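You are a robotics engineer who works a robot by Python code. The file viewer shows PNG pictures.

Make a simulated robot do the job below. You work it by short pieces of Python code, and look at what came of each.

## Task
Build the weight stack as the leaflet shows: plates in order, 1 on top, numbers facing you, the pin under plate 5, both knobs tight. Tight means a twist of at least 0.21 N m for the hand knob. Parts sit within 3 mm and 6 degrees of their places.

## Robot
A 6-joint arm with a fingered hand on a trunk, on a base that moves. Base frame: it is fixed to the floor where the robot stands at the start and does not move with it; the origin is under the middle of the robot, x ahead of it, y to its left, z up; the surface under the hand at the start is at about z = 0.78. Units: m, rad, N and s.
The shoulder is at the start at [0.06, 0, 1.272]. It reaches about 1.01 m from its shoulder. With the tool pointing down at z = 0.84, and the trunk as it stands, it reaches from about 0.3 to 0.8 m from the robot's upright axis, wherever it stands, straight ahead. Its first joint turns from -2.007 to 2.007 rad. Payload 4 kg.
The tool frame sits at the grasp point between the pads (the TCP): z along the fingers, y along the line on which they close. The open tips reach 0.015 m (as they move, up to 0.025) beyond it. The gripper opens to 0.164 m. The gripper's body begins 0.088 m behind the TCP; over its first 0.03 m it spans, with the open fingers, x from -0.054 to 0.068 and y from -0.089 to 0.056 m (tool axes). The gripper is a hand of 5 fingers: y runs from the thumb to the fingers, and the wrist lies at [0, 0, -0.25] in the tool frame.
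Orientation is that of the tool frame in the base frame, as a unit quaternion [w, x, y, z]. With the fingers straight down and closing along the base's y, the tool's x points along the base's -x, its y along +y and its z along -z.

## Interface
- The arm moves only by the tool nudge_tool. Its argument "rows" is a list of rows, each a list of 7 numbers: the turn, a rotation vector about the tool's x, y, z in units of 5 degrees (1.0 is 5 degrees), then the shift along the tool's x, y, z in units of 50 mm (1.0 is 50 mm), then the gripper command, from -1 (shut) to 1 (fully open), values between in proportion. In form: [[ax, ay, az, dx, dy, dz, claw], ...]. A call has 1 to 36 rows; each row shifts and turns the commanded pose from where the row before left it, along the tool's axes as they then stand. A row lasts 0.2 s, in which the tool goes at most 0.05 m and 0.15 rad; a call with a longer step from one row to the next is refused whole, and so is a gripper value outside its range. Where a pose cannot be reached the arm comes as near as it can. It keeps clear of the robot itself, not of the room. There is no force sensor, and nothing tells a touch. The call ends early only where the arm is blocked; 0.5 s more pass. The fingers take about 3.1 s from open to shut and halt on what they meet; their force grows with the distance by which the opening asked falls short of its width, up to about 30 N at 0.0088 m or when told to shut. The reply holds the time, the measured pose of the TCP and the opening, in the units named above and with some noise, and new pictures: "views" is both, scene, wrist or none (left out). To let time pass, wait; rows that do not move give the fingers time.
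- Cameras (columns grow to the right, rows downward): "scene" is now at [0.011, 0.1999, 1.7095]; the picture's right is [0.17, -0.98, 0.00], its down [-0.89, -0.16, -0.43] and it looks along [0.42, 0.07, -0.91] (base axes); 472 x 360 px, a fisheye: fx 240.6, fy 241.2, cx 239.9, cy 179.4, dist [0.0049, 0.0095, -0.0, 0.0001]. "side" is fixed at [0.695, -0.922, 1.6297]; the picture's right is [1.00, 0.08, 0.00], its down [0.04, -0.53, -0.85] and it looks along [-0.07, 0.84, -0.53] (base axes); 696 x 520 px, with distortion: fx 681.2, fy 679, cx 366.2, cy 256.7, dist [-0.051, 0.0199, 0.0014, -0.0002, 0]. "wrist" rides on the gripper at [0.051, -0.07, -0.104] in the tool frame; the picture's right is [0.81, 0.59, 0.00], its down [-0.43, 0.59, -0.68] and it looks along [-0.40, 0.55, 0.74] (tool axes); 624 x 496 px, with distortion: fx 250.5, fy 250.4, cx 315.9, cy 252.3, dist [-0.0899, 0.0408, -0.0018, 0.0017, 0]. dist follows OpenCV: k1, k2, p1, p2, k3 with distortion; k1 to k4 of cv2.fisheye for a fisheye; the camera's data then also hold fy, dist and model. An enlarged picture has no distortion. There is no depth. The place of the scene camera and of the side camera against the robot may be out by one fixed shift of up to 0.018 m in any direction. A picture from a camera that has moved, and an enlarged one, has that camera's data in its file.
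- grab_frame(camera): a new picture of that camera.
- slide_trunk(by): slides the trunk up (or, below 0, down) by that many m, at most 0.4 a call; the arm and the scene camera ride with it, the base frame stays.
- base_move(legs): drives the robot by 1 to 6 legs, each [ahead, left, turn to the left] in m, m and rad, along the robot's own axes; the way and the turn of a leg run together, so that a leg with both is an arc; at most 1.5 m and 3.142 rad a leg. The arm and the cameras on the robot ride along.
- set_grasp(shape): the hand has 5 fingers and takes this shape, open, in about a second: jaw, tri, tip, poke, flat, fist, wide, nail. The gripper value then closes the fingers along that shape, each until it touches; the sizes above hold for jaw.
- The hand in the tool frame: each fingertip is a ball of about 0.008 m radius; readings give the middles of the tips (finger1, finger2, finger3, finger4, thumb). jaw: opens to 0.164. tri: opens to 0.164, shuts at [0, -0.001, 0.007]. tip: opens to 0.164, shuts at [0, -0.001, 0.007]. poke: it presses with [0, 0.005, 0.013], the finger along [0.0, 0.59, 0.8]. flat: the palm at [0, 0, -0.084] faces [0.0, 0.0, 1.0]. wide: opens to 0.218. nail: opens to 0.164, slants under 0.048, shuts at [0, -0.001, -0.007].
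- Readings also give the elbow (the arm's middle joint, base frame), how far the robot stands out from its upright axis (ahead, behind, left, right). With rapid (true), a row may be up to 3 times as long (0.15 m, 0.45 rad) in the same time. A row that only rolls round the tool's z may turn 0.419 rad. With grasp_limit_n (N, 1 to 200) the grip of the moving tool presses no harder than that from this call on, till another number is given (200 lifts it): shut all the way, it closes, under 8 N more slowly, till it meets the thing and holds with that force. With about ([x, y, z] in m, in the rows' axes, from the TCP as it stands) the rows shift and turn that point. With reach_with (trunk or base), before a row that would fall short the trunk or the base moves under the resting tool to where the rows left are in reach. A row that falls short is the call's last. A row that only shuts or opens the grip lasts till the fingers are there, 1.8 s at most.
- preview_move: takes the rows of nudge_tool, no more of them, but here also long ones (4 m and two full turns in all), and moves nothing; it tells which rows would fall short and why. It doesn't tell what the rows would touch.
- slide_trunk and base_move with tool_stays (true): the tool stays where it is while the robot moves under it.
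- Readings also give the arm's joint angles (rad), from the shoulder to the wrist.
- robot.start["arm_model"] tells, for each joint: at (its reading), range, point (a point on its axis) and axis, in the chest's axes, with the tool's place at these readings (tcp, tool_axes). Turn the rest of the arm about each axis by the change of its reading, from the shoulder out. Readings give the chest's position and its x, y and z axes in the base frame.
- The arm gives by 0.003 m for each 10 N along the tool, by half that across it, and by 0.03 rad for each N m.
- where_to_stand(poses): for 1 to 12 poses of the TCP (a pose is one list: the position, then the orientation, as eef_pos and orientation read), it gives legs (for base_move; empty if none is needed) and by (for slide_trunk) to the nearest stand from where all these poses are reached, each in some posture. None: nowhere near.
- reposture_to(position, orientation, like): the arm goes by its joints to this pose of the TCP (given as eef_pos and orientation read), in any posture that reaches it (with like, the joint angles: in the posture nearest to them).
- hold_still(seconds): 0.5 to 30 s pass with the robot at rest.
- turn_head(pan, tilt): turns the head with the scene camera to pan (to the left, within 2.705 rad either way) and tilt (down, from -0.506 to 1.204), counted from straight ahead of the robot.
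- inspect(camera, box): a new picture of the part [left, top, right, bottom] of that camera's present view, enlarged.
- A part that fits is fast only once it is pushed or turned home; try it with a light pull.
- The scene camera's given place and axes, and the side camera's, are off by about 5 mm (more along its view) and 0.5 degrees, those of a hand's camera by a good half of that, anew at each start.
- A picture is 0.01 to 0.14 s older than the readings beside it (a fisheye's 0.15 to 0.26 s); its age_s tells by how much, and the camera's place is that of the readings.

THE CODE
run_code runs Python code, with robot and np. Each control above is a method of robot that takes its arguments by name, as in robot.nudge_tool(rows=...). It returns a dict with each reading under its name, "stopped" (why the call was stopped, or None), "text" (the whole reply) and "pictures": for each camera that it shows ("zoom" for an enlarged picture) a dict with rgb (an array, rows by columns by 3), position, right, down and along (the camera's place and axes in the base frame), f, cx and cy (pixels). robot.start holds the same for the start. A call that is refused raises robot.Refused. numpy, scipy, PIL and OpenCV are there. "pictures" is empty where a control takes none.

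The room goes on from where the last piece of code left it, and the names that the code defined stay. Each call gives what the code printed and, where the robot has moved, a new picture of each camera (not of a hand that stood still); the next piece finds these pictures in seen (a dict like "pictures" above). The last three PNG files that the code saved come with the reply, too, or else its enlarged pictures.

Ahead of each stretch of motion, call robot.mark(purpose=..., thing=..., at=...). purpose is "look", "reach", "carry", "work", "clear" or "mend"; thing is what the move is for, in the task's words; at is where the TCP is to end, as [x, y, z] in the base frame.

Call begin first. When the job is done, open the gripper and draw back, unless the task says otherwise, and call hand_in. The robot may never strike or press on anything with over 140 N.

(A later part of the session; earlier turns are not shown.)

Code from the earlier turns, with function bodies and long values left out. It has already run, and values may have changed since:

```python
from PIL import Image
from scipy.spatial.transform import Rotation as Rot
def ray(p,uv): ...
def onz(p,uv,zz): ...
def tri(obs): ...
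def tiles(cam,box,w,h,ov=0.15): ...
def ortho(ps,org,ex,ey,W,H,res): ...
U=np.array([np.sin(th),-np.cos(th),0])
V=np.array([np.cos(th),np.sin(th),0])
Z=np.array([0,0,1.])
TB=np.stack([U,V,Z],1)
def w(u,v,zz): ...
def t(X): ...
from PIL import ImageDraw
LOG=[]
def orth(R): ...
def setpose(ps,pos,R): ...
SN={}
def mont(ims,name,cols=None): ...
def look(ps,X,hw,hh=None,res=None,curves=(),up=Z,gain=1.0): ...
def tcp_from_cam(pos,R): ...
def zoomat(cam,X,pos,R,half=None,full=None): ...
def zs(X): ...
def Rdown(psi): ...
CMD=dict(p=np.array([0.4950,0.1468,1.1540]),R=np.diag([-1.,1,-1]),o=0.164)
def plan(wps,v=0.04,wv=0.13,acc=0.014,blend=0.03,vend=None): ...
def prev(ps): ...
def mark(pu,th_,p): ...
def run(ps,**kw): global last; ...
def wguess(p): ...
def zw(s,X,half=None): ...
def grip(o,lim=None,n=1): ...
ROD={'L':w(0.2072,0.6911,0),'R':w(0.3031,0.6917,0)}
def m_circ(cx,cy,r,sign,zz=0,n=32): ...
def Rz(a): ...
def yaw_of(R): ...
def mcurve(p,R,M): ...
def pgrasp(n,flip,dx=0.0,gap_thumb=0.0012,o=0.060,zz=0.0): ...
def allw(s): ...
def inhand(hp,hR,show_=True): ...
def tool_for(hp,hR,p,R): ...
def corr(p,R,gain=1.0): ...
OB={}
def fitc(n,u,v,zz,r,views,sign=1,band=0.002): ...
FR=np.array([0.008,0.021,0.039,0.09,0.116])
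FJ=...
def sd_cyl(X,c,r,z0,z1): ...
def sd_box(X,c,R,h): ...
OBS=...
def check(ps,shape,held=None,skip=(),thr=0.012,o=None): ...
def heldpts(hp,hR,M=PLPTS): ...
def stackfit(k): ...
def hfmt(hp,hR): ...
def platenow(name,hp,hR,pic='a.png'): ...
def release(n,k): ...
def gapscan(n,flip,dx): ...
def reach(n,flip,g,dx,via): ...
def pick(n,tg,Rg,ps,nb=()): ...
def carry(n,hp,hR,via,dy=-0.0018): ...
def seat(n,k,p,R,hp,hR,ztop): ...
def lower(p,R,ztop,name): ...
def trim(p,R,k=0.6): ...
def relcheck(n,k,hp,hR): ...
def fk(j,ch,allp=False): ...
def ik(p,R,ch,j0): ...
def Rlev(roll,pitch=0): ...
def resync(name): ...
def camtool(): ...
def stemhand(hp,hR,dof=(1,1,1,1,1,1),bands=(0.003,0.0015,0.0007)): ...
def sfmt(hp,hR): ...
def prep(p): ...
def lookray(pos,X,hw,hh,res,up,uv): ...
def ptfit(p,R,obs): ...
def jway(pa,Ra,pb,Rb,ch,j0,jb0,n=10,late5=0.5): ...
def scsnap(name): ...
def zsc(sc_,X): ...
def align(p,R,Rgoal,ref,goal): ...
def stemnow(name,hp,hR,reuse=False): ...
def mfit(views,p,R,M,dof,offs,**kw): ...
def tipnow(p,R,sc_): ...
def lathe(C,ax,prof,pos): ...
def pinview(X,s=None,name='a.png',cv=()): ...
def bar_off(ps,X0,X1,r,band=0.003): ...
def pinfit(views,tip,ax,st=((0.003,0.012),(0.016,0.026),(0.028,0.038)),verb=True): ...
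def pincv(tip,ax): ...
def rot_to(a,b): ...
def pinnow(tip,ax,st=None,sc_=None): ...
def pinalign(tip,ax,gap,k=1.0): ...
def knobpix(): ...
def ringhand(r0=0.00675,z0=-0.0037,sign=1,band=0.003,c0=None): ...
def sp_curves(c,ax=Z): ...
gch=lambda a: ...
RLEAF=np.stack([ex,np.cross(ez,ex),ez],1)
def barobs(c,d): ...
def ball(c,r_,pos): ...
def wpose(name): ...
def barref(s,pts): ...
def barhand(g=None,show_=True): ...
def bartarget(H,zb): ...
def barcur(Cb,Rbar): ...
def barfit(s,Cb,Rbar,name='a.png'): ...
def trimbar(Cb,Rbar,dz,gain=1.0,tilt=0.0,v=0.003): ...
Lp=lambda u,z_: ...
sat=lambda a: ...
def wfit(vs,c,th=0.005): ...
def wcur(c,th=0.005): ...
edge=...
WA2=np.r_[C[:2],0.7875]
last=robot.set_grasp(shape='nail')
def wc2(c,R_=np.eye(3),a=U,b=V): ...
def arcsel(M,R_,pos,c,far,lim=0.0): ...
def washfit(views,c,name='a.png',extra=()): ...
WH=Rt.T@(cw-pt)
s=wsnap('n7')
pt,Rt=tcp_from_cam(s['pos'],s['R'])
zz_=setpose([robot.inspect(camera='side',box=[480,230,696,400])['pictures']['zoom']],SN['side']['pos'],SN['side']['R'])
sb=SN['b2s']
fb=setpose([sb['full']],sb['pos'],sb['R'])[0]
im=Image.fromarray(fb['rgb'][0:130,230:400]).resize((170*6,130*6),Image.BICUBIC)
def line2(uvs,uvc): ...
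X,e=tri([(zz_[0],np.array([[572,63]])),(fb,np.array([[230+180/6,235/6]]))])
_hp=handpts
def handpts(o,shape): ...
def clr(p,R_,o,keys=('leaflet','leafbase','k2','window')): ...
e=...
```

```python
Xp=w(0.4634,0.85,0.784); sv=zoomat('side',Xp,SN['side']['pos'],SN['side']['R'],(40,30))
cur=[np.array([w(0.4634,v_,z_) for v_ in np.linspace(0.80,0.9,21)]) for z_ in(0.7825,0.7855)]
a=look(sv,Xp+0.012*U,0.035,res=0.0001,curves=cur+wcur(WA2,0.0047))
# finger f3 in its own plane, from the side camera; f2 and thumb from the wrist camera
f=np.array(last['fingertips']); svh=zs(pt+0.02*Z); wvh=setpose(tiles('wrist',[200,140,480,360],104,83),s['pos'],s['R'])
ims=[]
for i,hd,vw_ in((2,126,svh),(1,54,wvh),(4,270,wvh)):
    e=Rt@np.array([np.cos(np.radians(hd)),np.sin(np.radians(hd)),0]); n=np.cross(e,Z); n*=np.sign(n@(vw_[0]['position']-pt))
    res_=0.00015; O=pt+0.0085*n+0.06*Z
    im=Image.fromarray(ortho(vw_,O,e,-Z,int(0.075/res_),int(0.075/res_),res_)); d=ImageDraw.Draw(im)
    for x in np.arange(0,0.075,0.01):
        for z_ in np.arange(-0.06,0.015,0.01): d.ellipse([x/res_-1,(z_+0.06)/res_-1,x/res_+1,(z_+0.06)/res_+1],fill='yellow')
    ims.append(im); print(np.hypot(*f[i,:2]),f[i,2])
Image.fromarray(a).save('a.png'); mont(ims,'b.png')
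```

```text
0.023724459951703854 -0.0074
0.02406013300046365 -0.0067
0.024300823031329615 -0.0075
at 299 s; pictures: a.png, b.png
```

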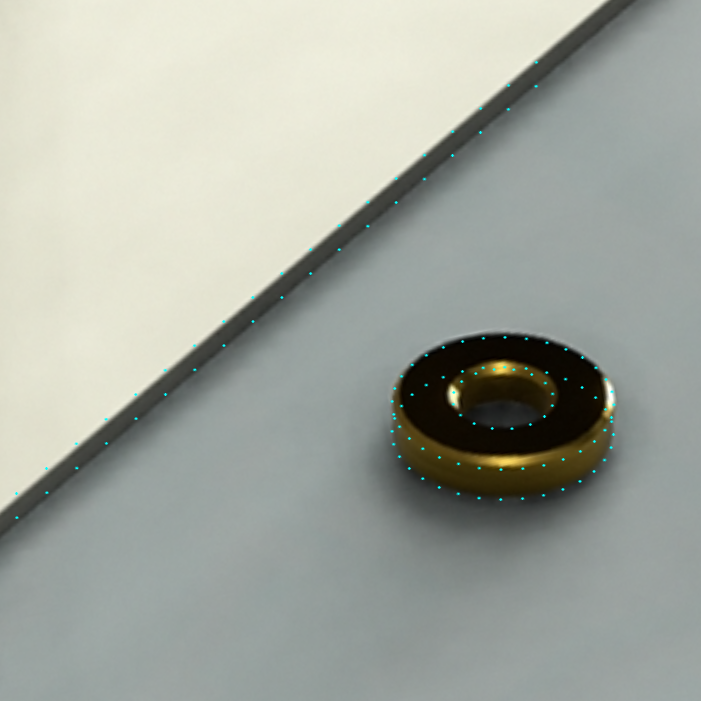

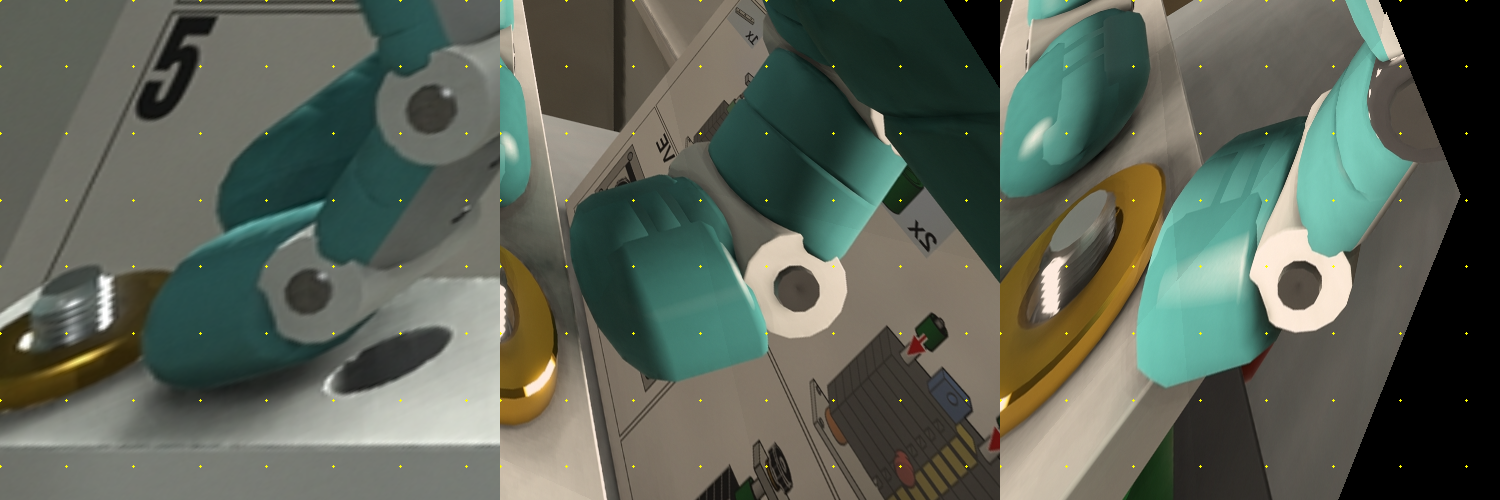

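```python
def handpts(o,shape):
    if shape!='nail' or o>0.05: return _hp(o,shape)
    P0,tag0=_hp(0.03,'jaw'); k=[i for i,g in enumerate(tag0) if g[0]!='f']; P=list(P0[k]); tag=[tag0[i] for i in k]
    for i,hd in enumerate((-18,54,126,198,270)):
        e=np.array([np.cos(np.radians(hd)),np.sin(np.radians(hd)),0]); Js=[]
        if i in(0,3):
            for r_ in(0.117,0.10):
                a=[np.interp(r_,FR,FJ[:,c]) for c in range(5)]; Js.append([(0.043,-0.088),(a[0],a[1]),(a[2],a[3]),(r_,a[4]-0.001)])
        else:
            r_=o/2+0.0085; Js.append([(0.043,-0.088),(0.064+0.6*(r_-0.024),-0.044),(r_+0.021,-0.017),(r_,-0.0075)])
        for J in Js:
            for k in range(3):
                for f in np.linspace(0,1,6):
                    rr,zz=np.array(J[k])*(1-f)+np.array(J[k+1])*f; P.append(np.r_[e*rr+[0,0,zz],0.0105-(0.0025*f if k==2 else 0)]); tag.append('f%d'%(i+1))
    return np.array(P),tag
hd=np.radians(15); E2=np.cos(hd)*U+np.sin(hd)*V
R2w=Rot.from_rotvec(np.radians(2.5)*np.cross(Z,E2)).as_matrix()@Rdown(105); P2w=np.r_[WA2[:2],0.782]+0.009*E2
print(clr(P2w,R2w,0.041))
print(last['chest position'],last['robot x, y, heading'],np.round(t(np.array(last['chest position'])),3))
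j0=last['joint angles']
for ub in(0.30,0.36,0.42):
  for cz in(1.21,1.15):
    ch_=w(ub,0.055,cz); print('base',ub,cz)
    for nm,p,R_,jg in(('wa2',P2w,R2w,[-0.0,1.4,0,0.6,0,1.1,-1.5]),('rodL',ROD['L']+1.04*Z,Rdown(0),j0),('rodR',ROD['R']+1.04*Z,Rdown(0),j0),('k1',np.r_[OB['k1'][:2],0.80],Rdown(0),j0),('k2',np.r_[OB['k2'][:2],0.80],Rdown(0),j0)):
        j,e,m=ik(p,R_,ch_,jg); print('   ',nm,np.round(j,2),'%.4f %.2f'%(e,m))
```

```text
{'leaflet': (np.float64(6.5), 'body'), 'leafbase': (np.float64(1.8), 'f3'), 'k2': (np.float64(81.3), 'f2'), 'window': (np.float64(44.1), 'f4')}
[0.0195, -0.0533, 1.2117] [0.023, -0.055, 0.003] [ 0.053 -0.02   1.212]
base 0.3 1.21
    wa2 [-0.49  1.7   0.    0.21  0.04  1.18 -2.07] 0.0223 0.17
    rodL [-0.94  0.65  0.    1.48  0.    1.02  0.22] 0.0000 0.40
    rodR [-0.78  0.61  0.    1.53 -0.    1.    0.06] 0.0000 0.42
    k1 [-1.07  0.8   0.    2.08  0.    0.27  0.35] 0.0000 0.49
    k2 [-0.51  1.08  0.    1.4  -0.    0.67 -0.21] 0.0000 0.75
base 0.3 1.15
    wa2 [-0.49  1.62  0.    0.21  0.04  1.28 -2.07] 0.0149 0.13
    rodL [-0.94  0.58  0.    1.43  0.    1.14  0.22] 0.0000 0.28
    rodR [-0.78  0.54  0.    1.49 -0.    1.11  0.06] 0.0000 0.30
    k1 [-1.07  0.63  0.    2.14  0.    0.37  0.35] 0.0000 0.43
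    k2 [-0.51  0.95  0.    1.45 -0.    0.74 -0.21] 0.0000 0.68
base 0.36 1.21
    wa2 [-0.57  1.7   0.    0.21  0.04  1.2  -2.  ] 0.0153 0.17
    rodL [-1.03  0.69  0.    1.41  0.    1.05  0.31] 0.0000 0.37
    rodR [-0.88  0.63  0.    1.51 -0.    1.01  0.16] 0.0000 0.41
    k1 [-1.2   0.82  0.    2.    0.    0.32  0.48] 0.0000 0.56
    k2 [-0.61  1.06  0.    1.44 -0.    0.65 -0.11] 0.0000 0.77
base 0.36 1.15
    wa2 [-0.57  1.62  0.    0.21  0.04  1.31 -1.99] 0.0079 0.11
    rodL [-1.03  0.62  0.    1.36  0.    1.16  0.31] 0.0000 0.25
    rodR [-0.88  0.56  0.    1.46 -0.    1.13  0.16] 0.0000 0.29
    k1 [-1.2   0.67  0.    2.06  0.    0.42  0.48] 0.0000 0.51
    k2 [-0.61  0.93  0.    1.49 -0.    0.72 -0.11] 0.0000 0.70
base 0.42 1.21
    wa2 [-0.65  1.7   0.    0.21  0.04  1.21 -1.92] 0.0112 0.17
    rodL [-1.12  0.75  0.    1.3   0.    1.09  0.4 ] 0.0000 0.32
    rodR [-0.98  0.66  0.    1.45  0.    1.03  0.26] 0.0000 0.38
    k1 [-1.31  0.86  0.    1.9   0.    0.38  0.59] 0.0000 0.64
    k2 [-0.71  1.05  0.    1.45 -0.    0.64 -0.01] 0.0000 0.78
base 0.42 1.15
    wa2 [-0.65  1.62  0.    0.21  0.04  1.32 -1.91] 0.0038 0.10
    rodL [-1.12  0.69  0.    1.25  0.    1.2   0.4 ] 0.0000 0.21
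    rodR [-0.98  0.6   0.    1.4   0.    1.15  0.26] 0.0000 0.27
    k1 [-1.31  0.71  0.    1.96  0.    0.47  0.59] 0.0000 0.61
    k2 [-0.71  0.93  0.    1.51 -0.    0.71 -0.01] 0.0000 0.71
at 299 s; pictures: none, as the robot has not moved
```

```python
ch_=w(0.49,0.068,1.2117); th=np.radians(20)
p0=CMD['p'].copy()
ps=plan([(p0+0.03*Z,None,0.036,0.02),(p0+0.075*Z-0.03*V+0.02*U,Rdown(-10),0.041)],blend=0.012)
print(prev(ps)); o=check(ps,'nail',thr=0.012)
r=run(ps); print(r['fingertips'])
bx=np.array(r['robot x, y, heading']); cp=np.array(r['chest position']); d=(ch_-cp)[:2]; a=-(bx[2]+th/2)
leg=np.array([[np.cos(a),-np.sin(a)],[np.sin(a),np.cos(a)]])@d/(np.sin(th/2)/(th/2)); print(leg)
pe=ch_+Rot.from_rotvec(th*Z).as_matrix()@(CMD['p']-cp); pe[2]=CMD['p'][2]; print('hand will be at',np.round(t(pe),3))
mark('reach','second brass washer',P2w)
last=robot.base_move(legs=[[float(leg[0]),float(leg[1]),float(th)]]); LOG.append(last); print(last['text'])
print(np.round(t(np.array(last['chest position'])),4),np.round(t(np.array(last['eef_pos'])),4))
```

```text
every row is in reach
fingertips at the last pose, as now bent (base frame): [[0.559, 0.339, 1.087], [0.657, 0.285, 1.082], [0.672, 0.261, 1.083], [0.675, 0.148, 1.085], [0.628, 0.25, 1.082]]
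10 rows; near: {'bar': (0.0025, 'f5', 0), 'waL': (0.0068, 'f5', 0)}
t 301.3 at [0.2305 0.6604 1.0751] psi -9.6 err mm [ 3.  -1.   0.8] mrad [-5.1  2.4  6.8] w 0.0396 stopped None j [-0.504, 0.731, 0.0, 1.237, 0.003, 1.175, -0.047] chest z 1.2117
[[0.1119, -0.0371, -0.0103], [0.0162, 0.0229, -0.0066], [-0.017, 0.0219, -0.0072], [-0.112, -0.0372, -0.0104], [0.0001, -0.0284, -0.0073]]
[ 0.30273263 -0.33042674]
hand will be at [0.421 0.769 1.074]
time: 304.4
eef_pos: [0.852, 0.1917, 1.0753]
orientation: [-0.002, 0.33, 0.944, -0.002]
gripper_width: 0.0396
shape: nail
fingertips: [[0.1119, -0.0371, -0.0103], [0.0162, 0.0229, -0.0066], [-0.0166, 0.0227, -0.0072], [-0.112, -0.0372, -0.0104], [0.0001, -0.0284, -0.0073]]
joint angles: [-0.504, 0.731, 0.0, 1.237, 0.003, 1.176, -0.045]
elbow: [0.599, -0.102, 1.4497]
trunk travel left (down, up): [-0.74, 0.25]
robot x, y, heading: [0.3646, -0.3256, 0.35]
stands out: [0.714, 0.35, 0.408, 0.316]
chest position: [0.3684, -0.3222, 1.2113]
chest axes: [[0.939, 0.3439, -0.002], [-0.3439, 0.939, -0.0019], [0.0012, 0.0025, 1.0]]
head pan, tilt: [0.175, 1.129]
[0.4851 0.065  1.2113] [0.417  0.7673 1.0753]
at 304 s; pictures: scene, wrist, side
```

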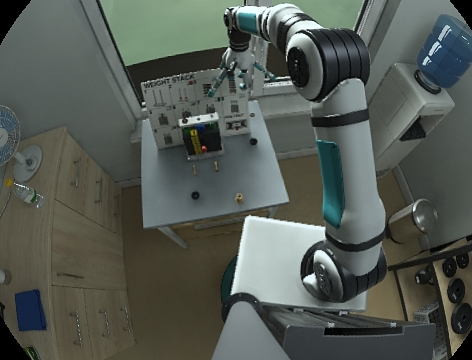

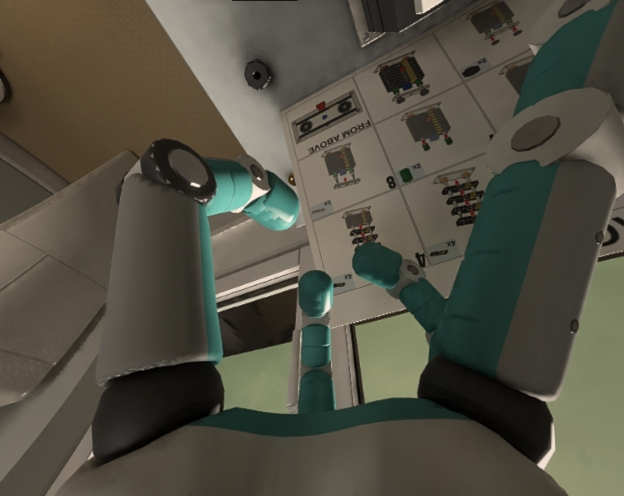

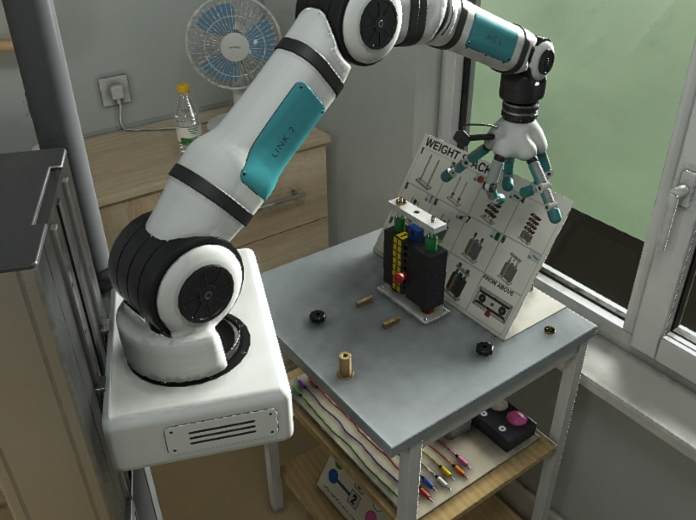

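```python
s=resync('m0'); print(np.round(t(CMD['p']),4),'reading',np.round(t(np.array(last['eef_pos'])),4))
def chest(): return np.array(last['chest position']),orth(np.array(last['chest axes']).T)
def ikw(p,R,j0=None):
    c,A=chest(); return ik(A.T@(p-c),A.T@R,np.zeros(3),last['joint angles'] if j0 is None else j0)
def fkw(r_):
    p,R=fk(r_['joint angles'],np.zeros(3)); A=orth(np.array(r_['chest axes']).T); return np.array(r_['chest position'])+A@p,A@R
print(np.round(t(fkw(last)[0]),4), ikw(P2w,R2w,[-0.5,1.5,0,0.5,0,1.1,-1.7]))
Ph=P2w+0.022*Z+0.004*E2
ps=plan([(w(0.565,0.795,1.04),Rdown(70),None),(w(0.57,0.835,0.92),R2w,None),(P2w+0.05*Z+0.022*E2,R2w,None,0.025),(Ph,R2w,None,0.012)],blend=0.025)
print(prev(ps)); o=check(ps,'nail',thr=0.03)
```

```text
m0 n 31 res 0.05 tcp [0.4156 0.7654 1.0756] -cmd mm [-1.41 -1.92  0.31] mrad [-1.  -0.1 -0. ]
[0.4156 0.7654 1.0756] reading [0.417  0.7673 1.0753]
[0.4188 0.7645 1.0771] (array([-0.35949275,  1.58286199,  0.        ,  0.42510309,  0.04640043,
        1.14459558, -1.86055037]), 5.525585114413942e-08, 0.2691244178176395)
every row is in reach
fingertips at the last pose, as now bent (base frame): [[0.947, 0.065, 0.813], [0.949, 0.177, 0.812], [0.968, 0.205, 0.812], [1.071, 0.251, 0.814], [1.001, 0.163, 0.81]]
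22 rows; near: {'leaflet': (0.0019, 'f2', 21), 'table': (0.0197, 'f5', 21), 'leafbase': (0.0235, 'f3', 21)}
at 304 s; pictures: scene, wrist, side, 2002_zoom.png, 2003_zoom.png, 2004_zoom.png
```

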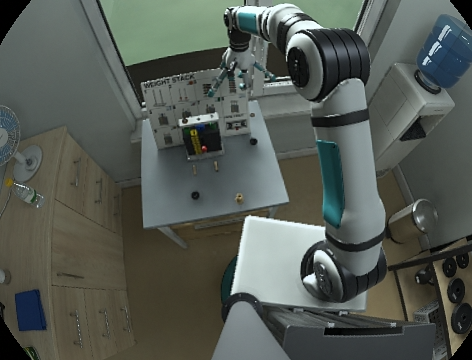

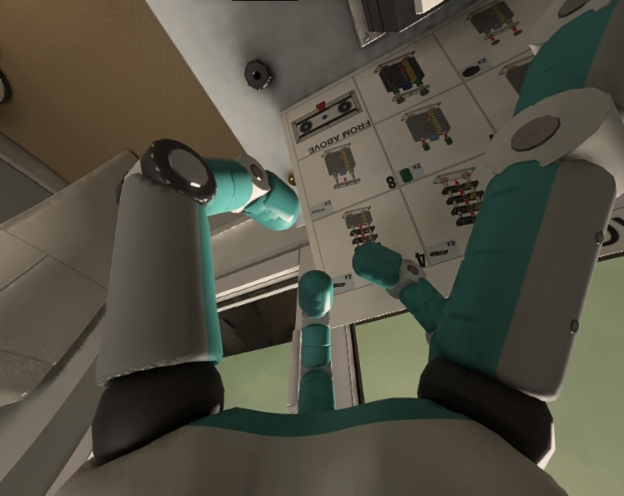

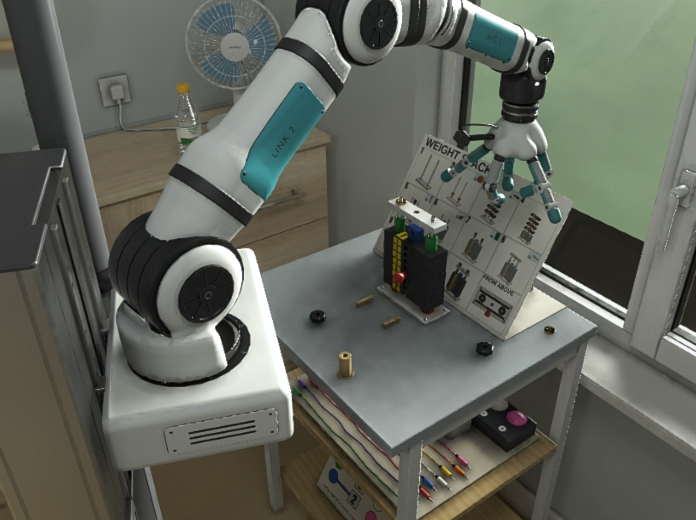

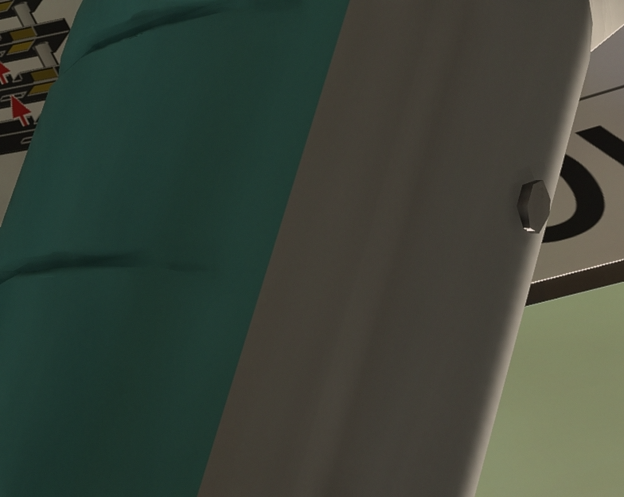

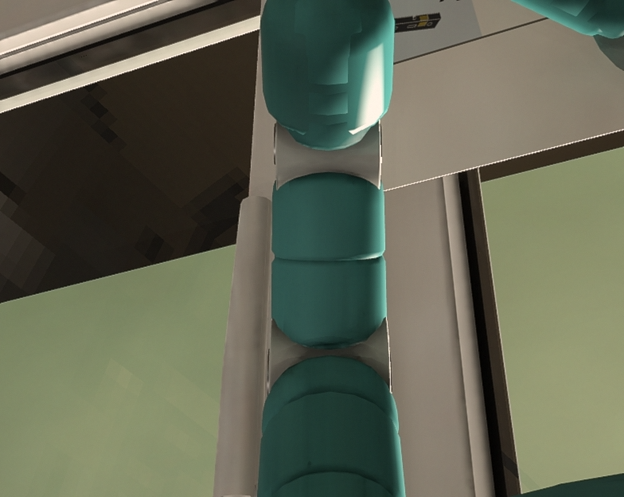

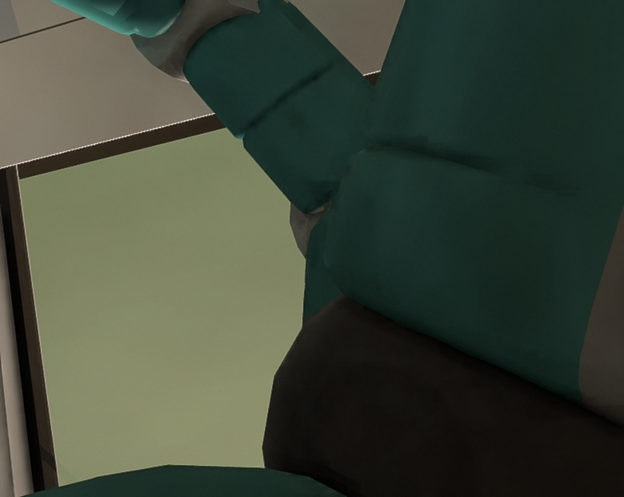

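```python
for psi in(105,113,121):
    hd=np.radians(psi-90); e=np.cos(hd)*U+np.sin(hd)*V; e2=E2
    R_=Rot.from_rotvec(np.radians(2.7)*np.cross(Z,e2)).as_matrix()@Rdown(psi); p=np.r_[WA2[:2],0.782]+0.009*e
    print(psi)
    for lift in(0,0.008,0.016,0.03,0.05,0.08,0.11):
        print('  ',lift,[('%.0f%s'%(c[0],c[1][:2])) for c in[clr(p+lift*Z+du*U,R_,0.041)['leaflet'] for du in(0,0.005,0.01,0.02,0.03,0.04)]])
```

```text
105
   0 ['7bo', '11bo', '14f2', '19f2', '27f2', '35f2']
   0.008 ['5bo', '8bo', '10f2', '16f2', '24f2', '33f2']
   0.016 ['2bo', '4f2', '7f2', '14f2', '23f2', '32f2']
   0.03 ['-3f2', '-2f2', '2f2', '11f2', '20f2', '30f2']
   0.05 ['-10f2', '-6f2', '-0f2', '10f2', '20f2', '30f2']
   0.08 ['-9bo', '-5bo', '0bo', '10bo', '20bo', '30bo']
   0.11 ['-9bo', '-4bo', '1bo', '11f3', '19f3', '26f3']
113
   0 ['7bo', '10bo', '14bo', '22f2', '31bo', '40bo']
   0.008 ['4bo', '8bo', '12f2', '20f2', '29bo', '38bo']
   0.016 ['2bo', '6f2', '10f2', '18bo', '27bo', '37bo']
   0.03 ['-2f2', '2bo', '6bo', '15bo', '25bo', '35bo']
   0.05 ['-6bo', '-2bo', '3bo', '12bo', '22bo', '32bo']
   0.08 ['-10bo', '-5bo', '-0bo', '10bo', '20bo', '30bo']
   0.11 ['-8f3', '-4f3', '-1f3', '6f3', '13f3', '20f3']
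121
   0 ['7bo', '12bo', '15bo', '22bo', '31bo', '40bo']
   0.008 ['5bo', '8bo', '12bo', '20bo', '29bo', '38bo']
   0.016 ['2bo', '6bo', '10bo', '18bo', '28bo', '36bo']
   0.03 ['-2bo', '2bo', '7bo', '15bo', '24bo', '34bo']
   0.05 ['-7bo', '-2bo', '2bo', '12bo', '22bo', '31bo']
   0.08 ['-10bo', '-5bo', '-0bo', '9bo', '18f3', '25f3']
   0.11 ['-10bo', '-9f3', '-5f3', '1f3', '7f3', '14f3']
at 304 s; pictures: none, as the robot has not moved
```

```python
hd=np.radians(23); E3=np.cos(hd)*U+np.sin(hd)*V
R2w=Rot.from_rotvec(np.radians(2.7)*np.cross(Z,E2)).as_matrix()@Rdown(113); P2w=np.r_[WA2[:2],0.782]+0.009*E3
Ph=P2w+0.014*Z+0.018*U
ps=plan([(w(0.565,0.795,1.04),Rdown(72),None),(w(0.575,0.835,0.92),R2w,None),(P2w+0.05*Z+0.042*U,R2w,None,0.025),(Ph,R2w,None,0.012)],blend=0.022)
print(prev(ps)); o=check(ps,'nail',thr=0.03)
if min(v[0] for v in o.values())>0.008:
    r=run(ps); print(r['fingertips'])
    s=wpose('m1'); pt,Rt=tcp_from_cam(s['pos'],s['R']); print('tcp guess',np.round(t(pt),4),np.round(1000*t(Rot.from_matrix(Rt@CMD['R'].T).as_rotvec()),1))
    f=np.array(r['fingertips']); sv=zs(WA2+0.01*Z); wv=zw(s,WA2,(78,62))
    mont([look(sv,WA2+0.012*Z,0.05,res=0.00018,gain=1.2,curves=wcur(WA2,0.0047)+[ball(pt+Rt@x,0.008,sv[0]['position']) for x in f[[1,2,4]]]),look(wv,WA2,0.04,res=0.00015,gain=1.3,curves=wcur(WA2,0.0047)+[np.array([w(0.4634,v_,0.785) for v_ in np.linspace(0.80,0.9,21)])])],'a.png')
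```

```text
every row is in reach
fingertips at the last pose, as now bent (base frame): [[0.972, 0.051, 0.804], [0.959, 0.163, 0.804], [0.974, 0.194, 0.805], [1.069, 0.253, 0.807], [1.013, 0.156, 0.802]]
24 rows; near: {'leaflet': (0.017, 'body', 23), 'table': (0.0133, 'f5', 23), 'leafbase': (0.0207, 'f3', 23)}
t 309.5 at [0.5233 0.8542 0.7953] psi 113.2 err mm [ 2.1  2.1 -0.7] mrad [ 1.2 -1.2  3.9] w 0.0396 stopped None j [-0.332, 1.545, 0.0, 0.459, 0.051, 1.147, -2.032] chest z 1.2115
[[0.1119, -0.0371, -0.0103], [0.0162, 0.0229, -0.0066], [-0.0178, 0.0222, -0.0071], [-0.112, -0.0372, -0.0104], [0.0001, -0.0284, -0.0073]]
tcp guess [0.521  0.8542 0.7954] [-0.5 -2.4  2.8]
at 310 s; pictures: scene, wrist, side, a.png
```

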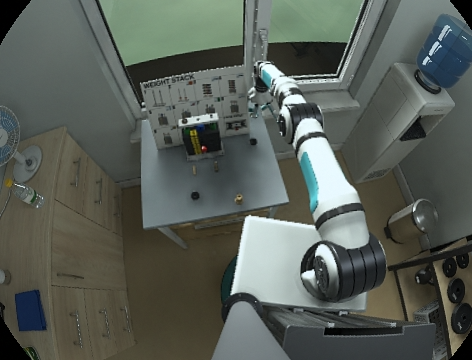

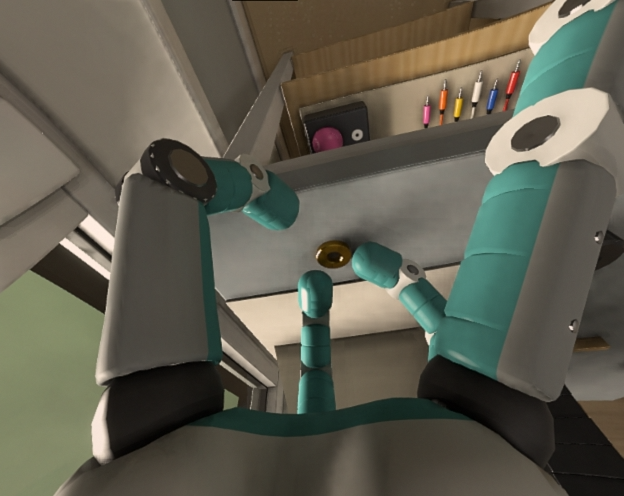

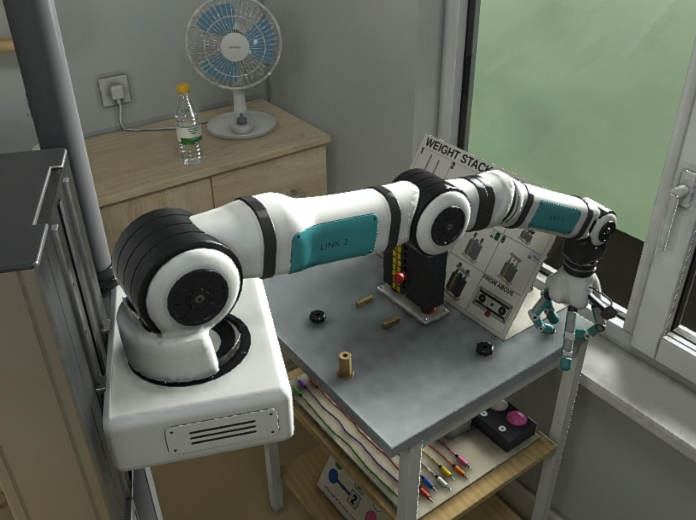

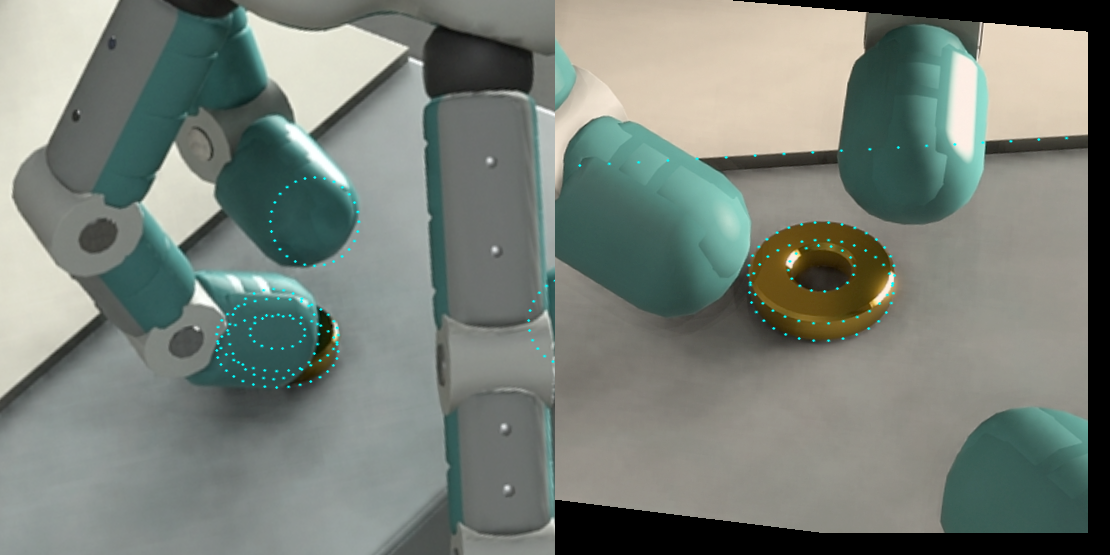

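```python
sc_=scsnap('m1s')
Xh=pt+0.13*Z-0.04*U
cv_=setpose([robot.inspect(camera='scene',box=[220,55,300,135])['pictures']['zoom']],sc_['pos'],sc_['R'])
P,tag=handpts(0.04,'nail'); X=pt+P[:,:3]@Rt.T
sil=[]
for zz,rr in((-0.096,0.055),(-0.108,0.054),(-0.12,0.047),(-0.135,0.038),(-0.15,0.031),(-0.165,0.031),(-0.19,0.04),(-0.205,0.04),(-0.22,0.041),(-0.235,0.043),(-0.25,0.046),(-0.265,0.043)):
    sil.append(lathe(pt,Rt[:,2],[(zz,rr)],sc_['pos']))
mont([look(cv_,Xh,0.14,res=0.0004,gain=1.2,curves=cu) for cu in((),sil+[edge[0]])],'a.png')
```

```text
m1s 48 0.00011278673057715357
at 310 s; pictures: a.png
```

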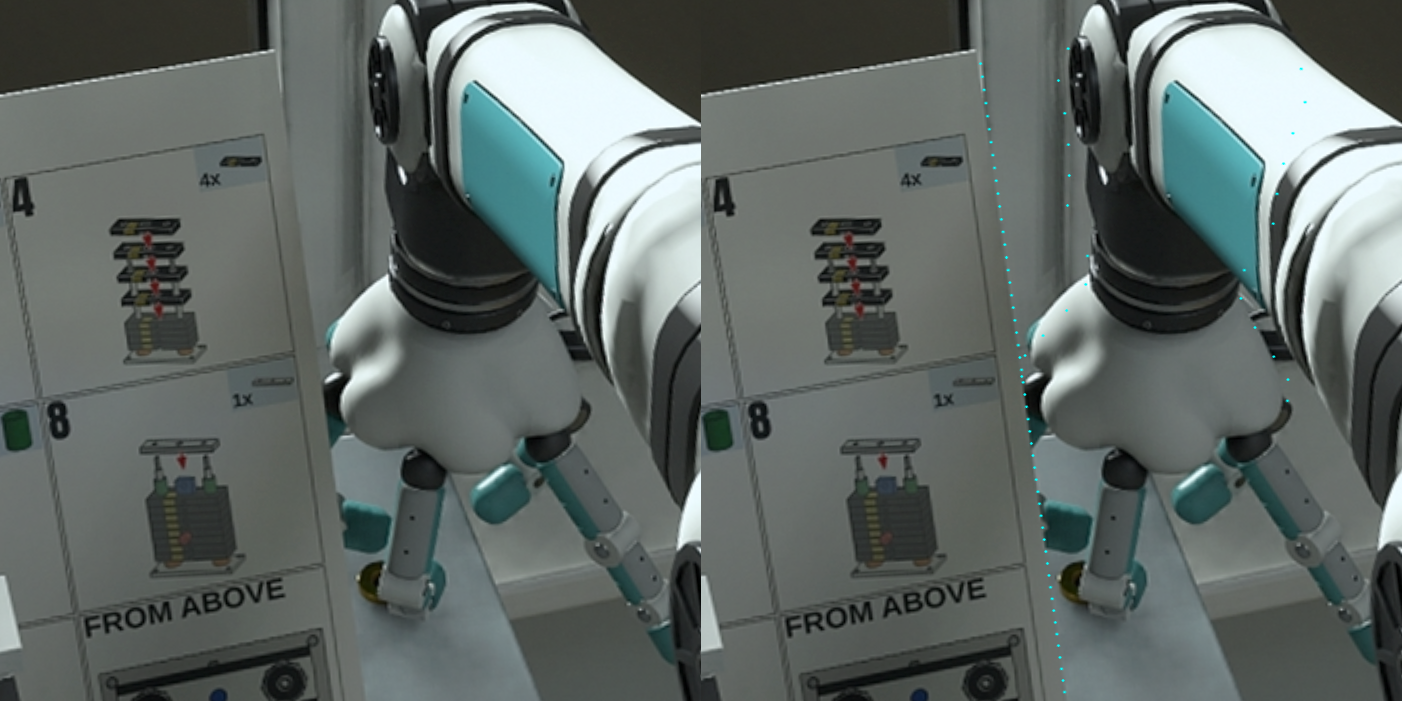

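```python
off=pt-CMD['p']; off[2]=0.0
z0=fkw(r)[0][2]-CMD['p'][2]
pc=P2w-off*0.7
ps=plan([(pc+0.009*Z+0.0005*U,None,None,0.007),(pc-0.0005*Z,None,None,0.003)],blend=0.002,acc=0.004); check(ps,'nail',thr=0.015)
r=run(ps); print(r['fingertips']); print('give',1000*(fkw(r)[0][2]-CMD['p'][2]-z0))
s=wpose('m2'); pt,Rt=tcp_from_cam(s['pos'],s['R']); print('tcp guess',np.round(t(pt),4),np.round(1000*t(Rot.from_matrix(Rt@CMD['R'].T).as_rotvec()),1),'washer in tool',np.round(1000*Rt.T@(WA2-pt),1))
f=np.array(r['fingertips']); sv=zs(WA2+0.01*Z); wv=zw(s,WA2,(78,62)); print([np.round((pt+Rt@x)[2]-0.7825,4) for x in f])
mont([look(sv,WA2+0.012*Z,0.05,res=0.00018,gain=1.2,curves=wcur(WA2,0.0047)+[ball(pt+Rt@x,0.008,sv[0]['position']) for x in f[[1,2,4]]]),look(wv,WA2,0.04,res=0.00015,gain=1.3,curves=wcur(WA2,0.0047)+[np.array([w(0.4634,v_,0.785) for v_ in np.linspace(0.80,0.9,21)])])],'a.png')
```

```text
7 rows; near: {'table': (-0.0029, 'f5', 6), 'leaflet': (0.0039, 'body', 3), 'leafbase': (0.0007, 'f3', 6)}
t 311.2 at [0.5045 0.8526 0.7827] psi 113.2 err mm [1.1 1.9 1.2] mrad [3.4 0.5 3.8] w 0.0397 stopped None j [-0.354, 1.574, 0.0, 0.44, 0.051, 1.136, -2.011] chest z 1.2115
[[0.1119, -0.0371, -0.0103], [0.0162, 0.0229, -0.0066], [-0.0178, 0.0222, -0.0071], [-0.112, -0.0372, -0.0104], [0.0001, -0.0284, -0.0073]]
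give 0.43043155520139376
tcp guess [0.5037 0.8533 0.7827] [ 2.3 -2.2  1.7] washer in tool [ 0.8 10.1 -4.4]
[np.float64(0.008), np.float64(0.0076), np.float64(0.0084), np.float64(0.0098), np.float64(0.0062)]
at 311 s; pictures: scene, wrist, side, a.png
```

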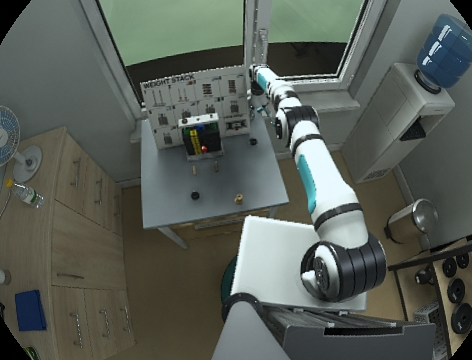

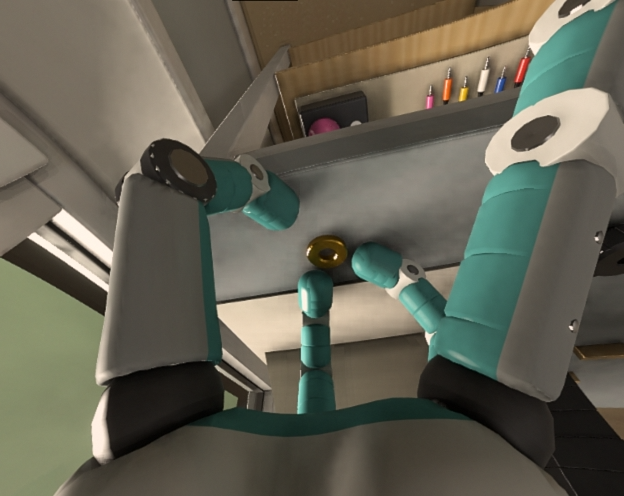

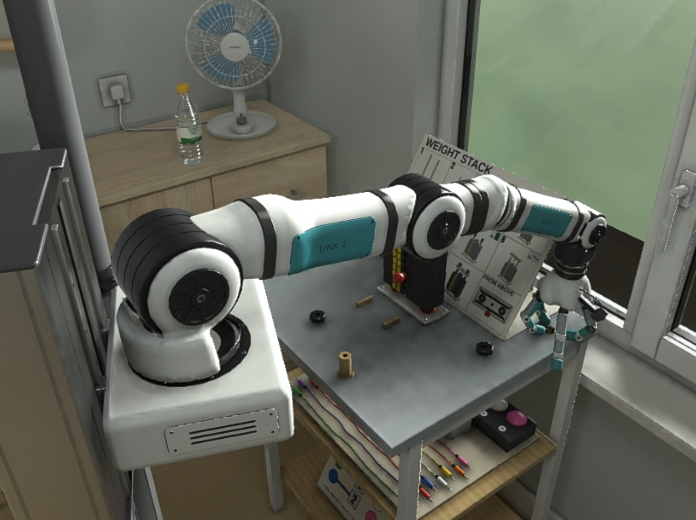

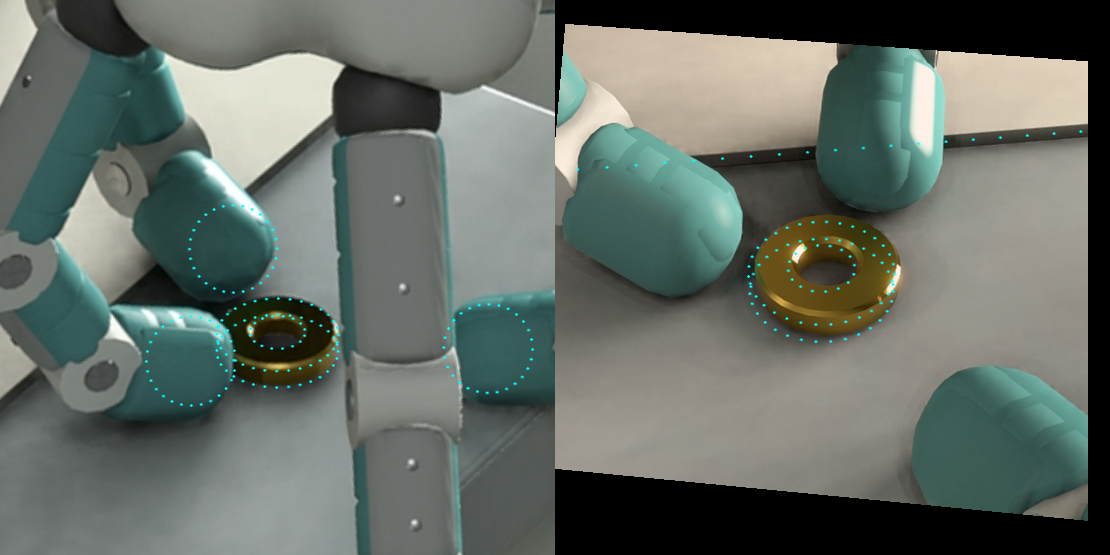

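```python
r=grip(0.0,5)
print('give',1000*(fkw(r)[0][2]-CMD['p'][2]-z0))
s=wpose('m3'); pt,Rt=tcp_from_cam(s['pos'],s['R']); print(t(pt)); f=np.array(r['fingertips'])
c=np.r_[pt[:2],0.7872]; sv=zs(c); wv=zw(s,c,(78,62))
mont([look(sv,c+0.005*Z,0.04,res=0.00014,gain=1.3),look(wv,c,0.035,res=0.00012,gain=1.5)],'a.png')
```

```text
t 312.9 at [0.5045 0.8526 0.7827] psi 113.2 err mm [1.1 1.9 1.2] mrad [3.4 0.5 3.8] w 0.0161 stopped None j [-0.354, 1.574, 0.0, 0.44, 0.051, 1.136, -2.011] chest z 1.2115
[[0.1046, -0.0347, -0.0049], [0.0095, 0.0121, -0.0073], [-0.011, 0.0125, -0.0068], [-0.1042, -0.0338, -0.0042], [-0.0001, -0.016, -0.0079]]
give 0.43043155520139376
[0.5037309  0.85321238 0.78266926]
at 313 s; pictures: scene, wrist, side, a.png
```

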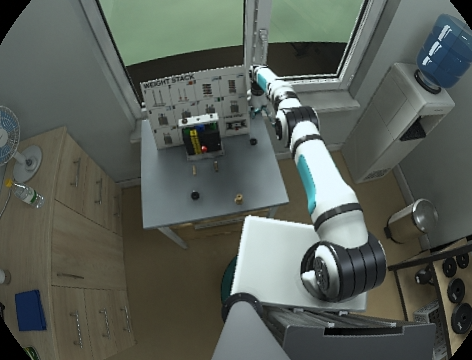

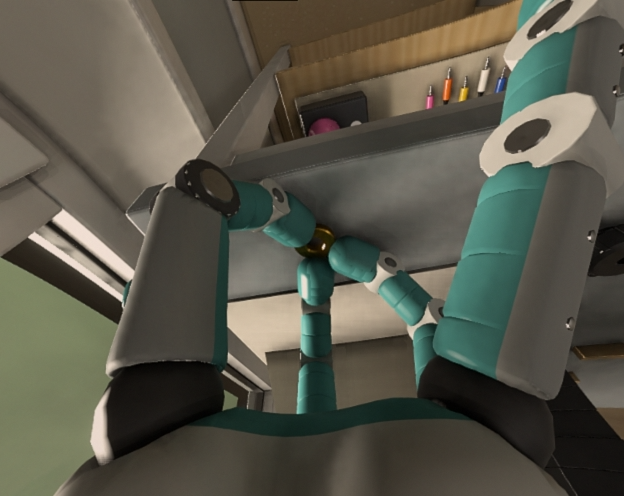

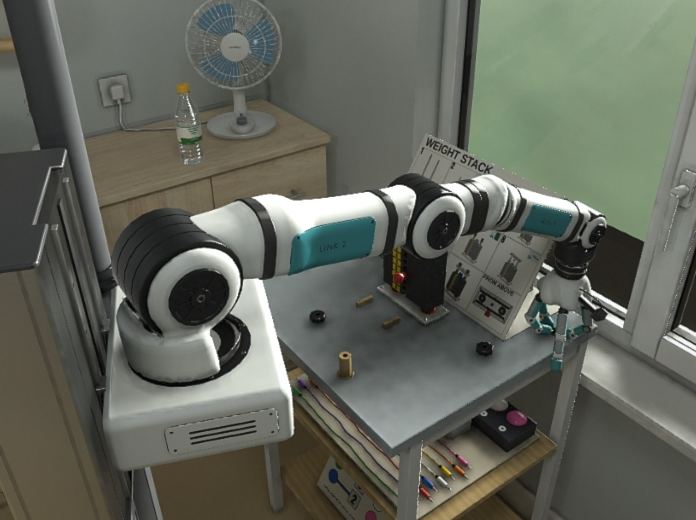

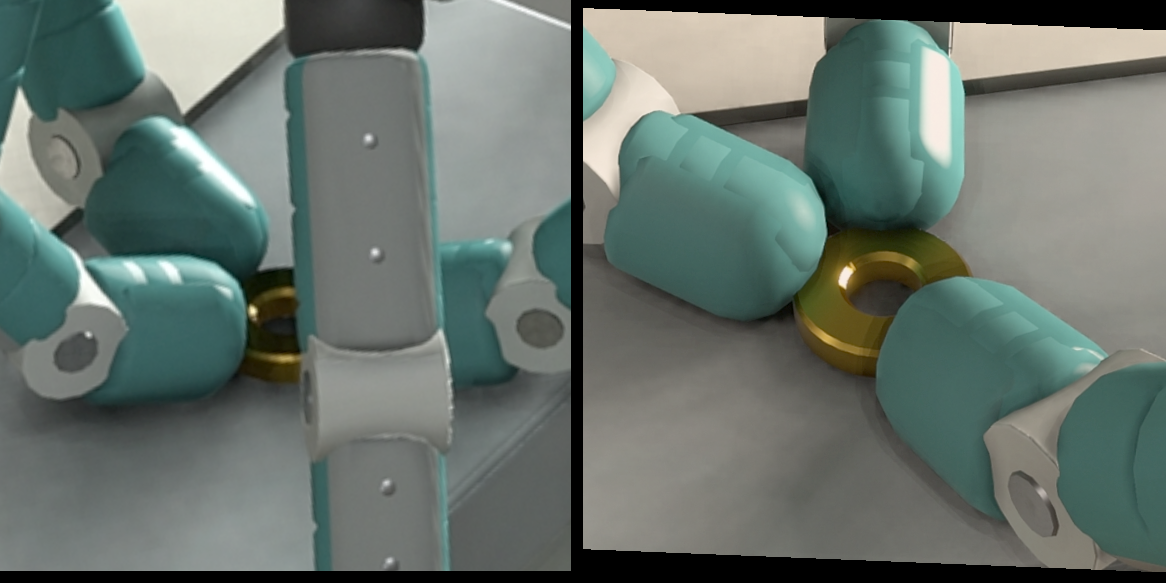

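```python
Rgrasp=Rt.copy()
mark('carry','second brass washer',ROD['R']+1.0*Z)
p0=CMD['p'].copy()
ps=[(p0+a*Z+b*U,CMD['R'],0.0) for a,b in((0.003,0),(0.008,0.002),(0.014,0.007),(0.018,0.012))]; check(ps,'nail',o=0.016,thr=0.02)
r=run(ps); print(r['fingertips'])
s=wpose('m4'); pt,Rt=tcp_from_cam(s['pos'],s['R']); print(t(pt)); f=np.array(r['fingertips'])
c=pt+Rt@WH; sv=zs(c); wv=zw(s,c,(78,62))
mont([look(sv,c,0.04,res=0.00014,gain=1.3),look(wv,c,0.035,res=0.00012,gain=1.5,curves=wc2(c))],'a.png')
```

```text
4 rows; near: {'leaflet': (0.005, 'body', 1), 'table': (-0.0013, 'f5', 0), 'leafbase': (0.0056, 'f3', 0)}
t 314.3 at [0.5164 0.8534 0.8   ] psi 113.2 err mm [1.1 2.8 0.5] mrad [3.4 0.5 3.8] w 0.0162 stopped None j [-0.339, 1.51, 0.0, 0.517, 0.051, 1.124, -2.028] chest z 1.2115
[[0.092, -0.0297, 0.0023], [0.0095, 0.0121, -0.0073], [-0.0095, 0.0133, -0.0082], [-0.0943, -0.0301, 0.0034], [-0.0001, -0.016, -0.0079]]
[0.51590122 0.85336336 0.79872298]
at 314 s; pictures: scene, wrist, side, a.png
```

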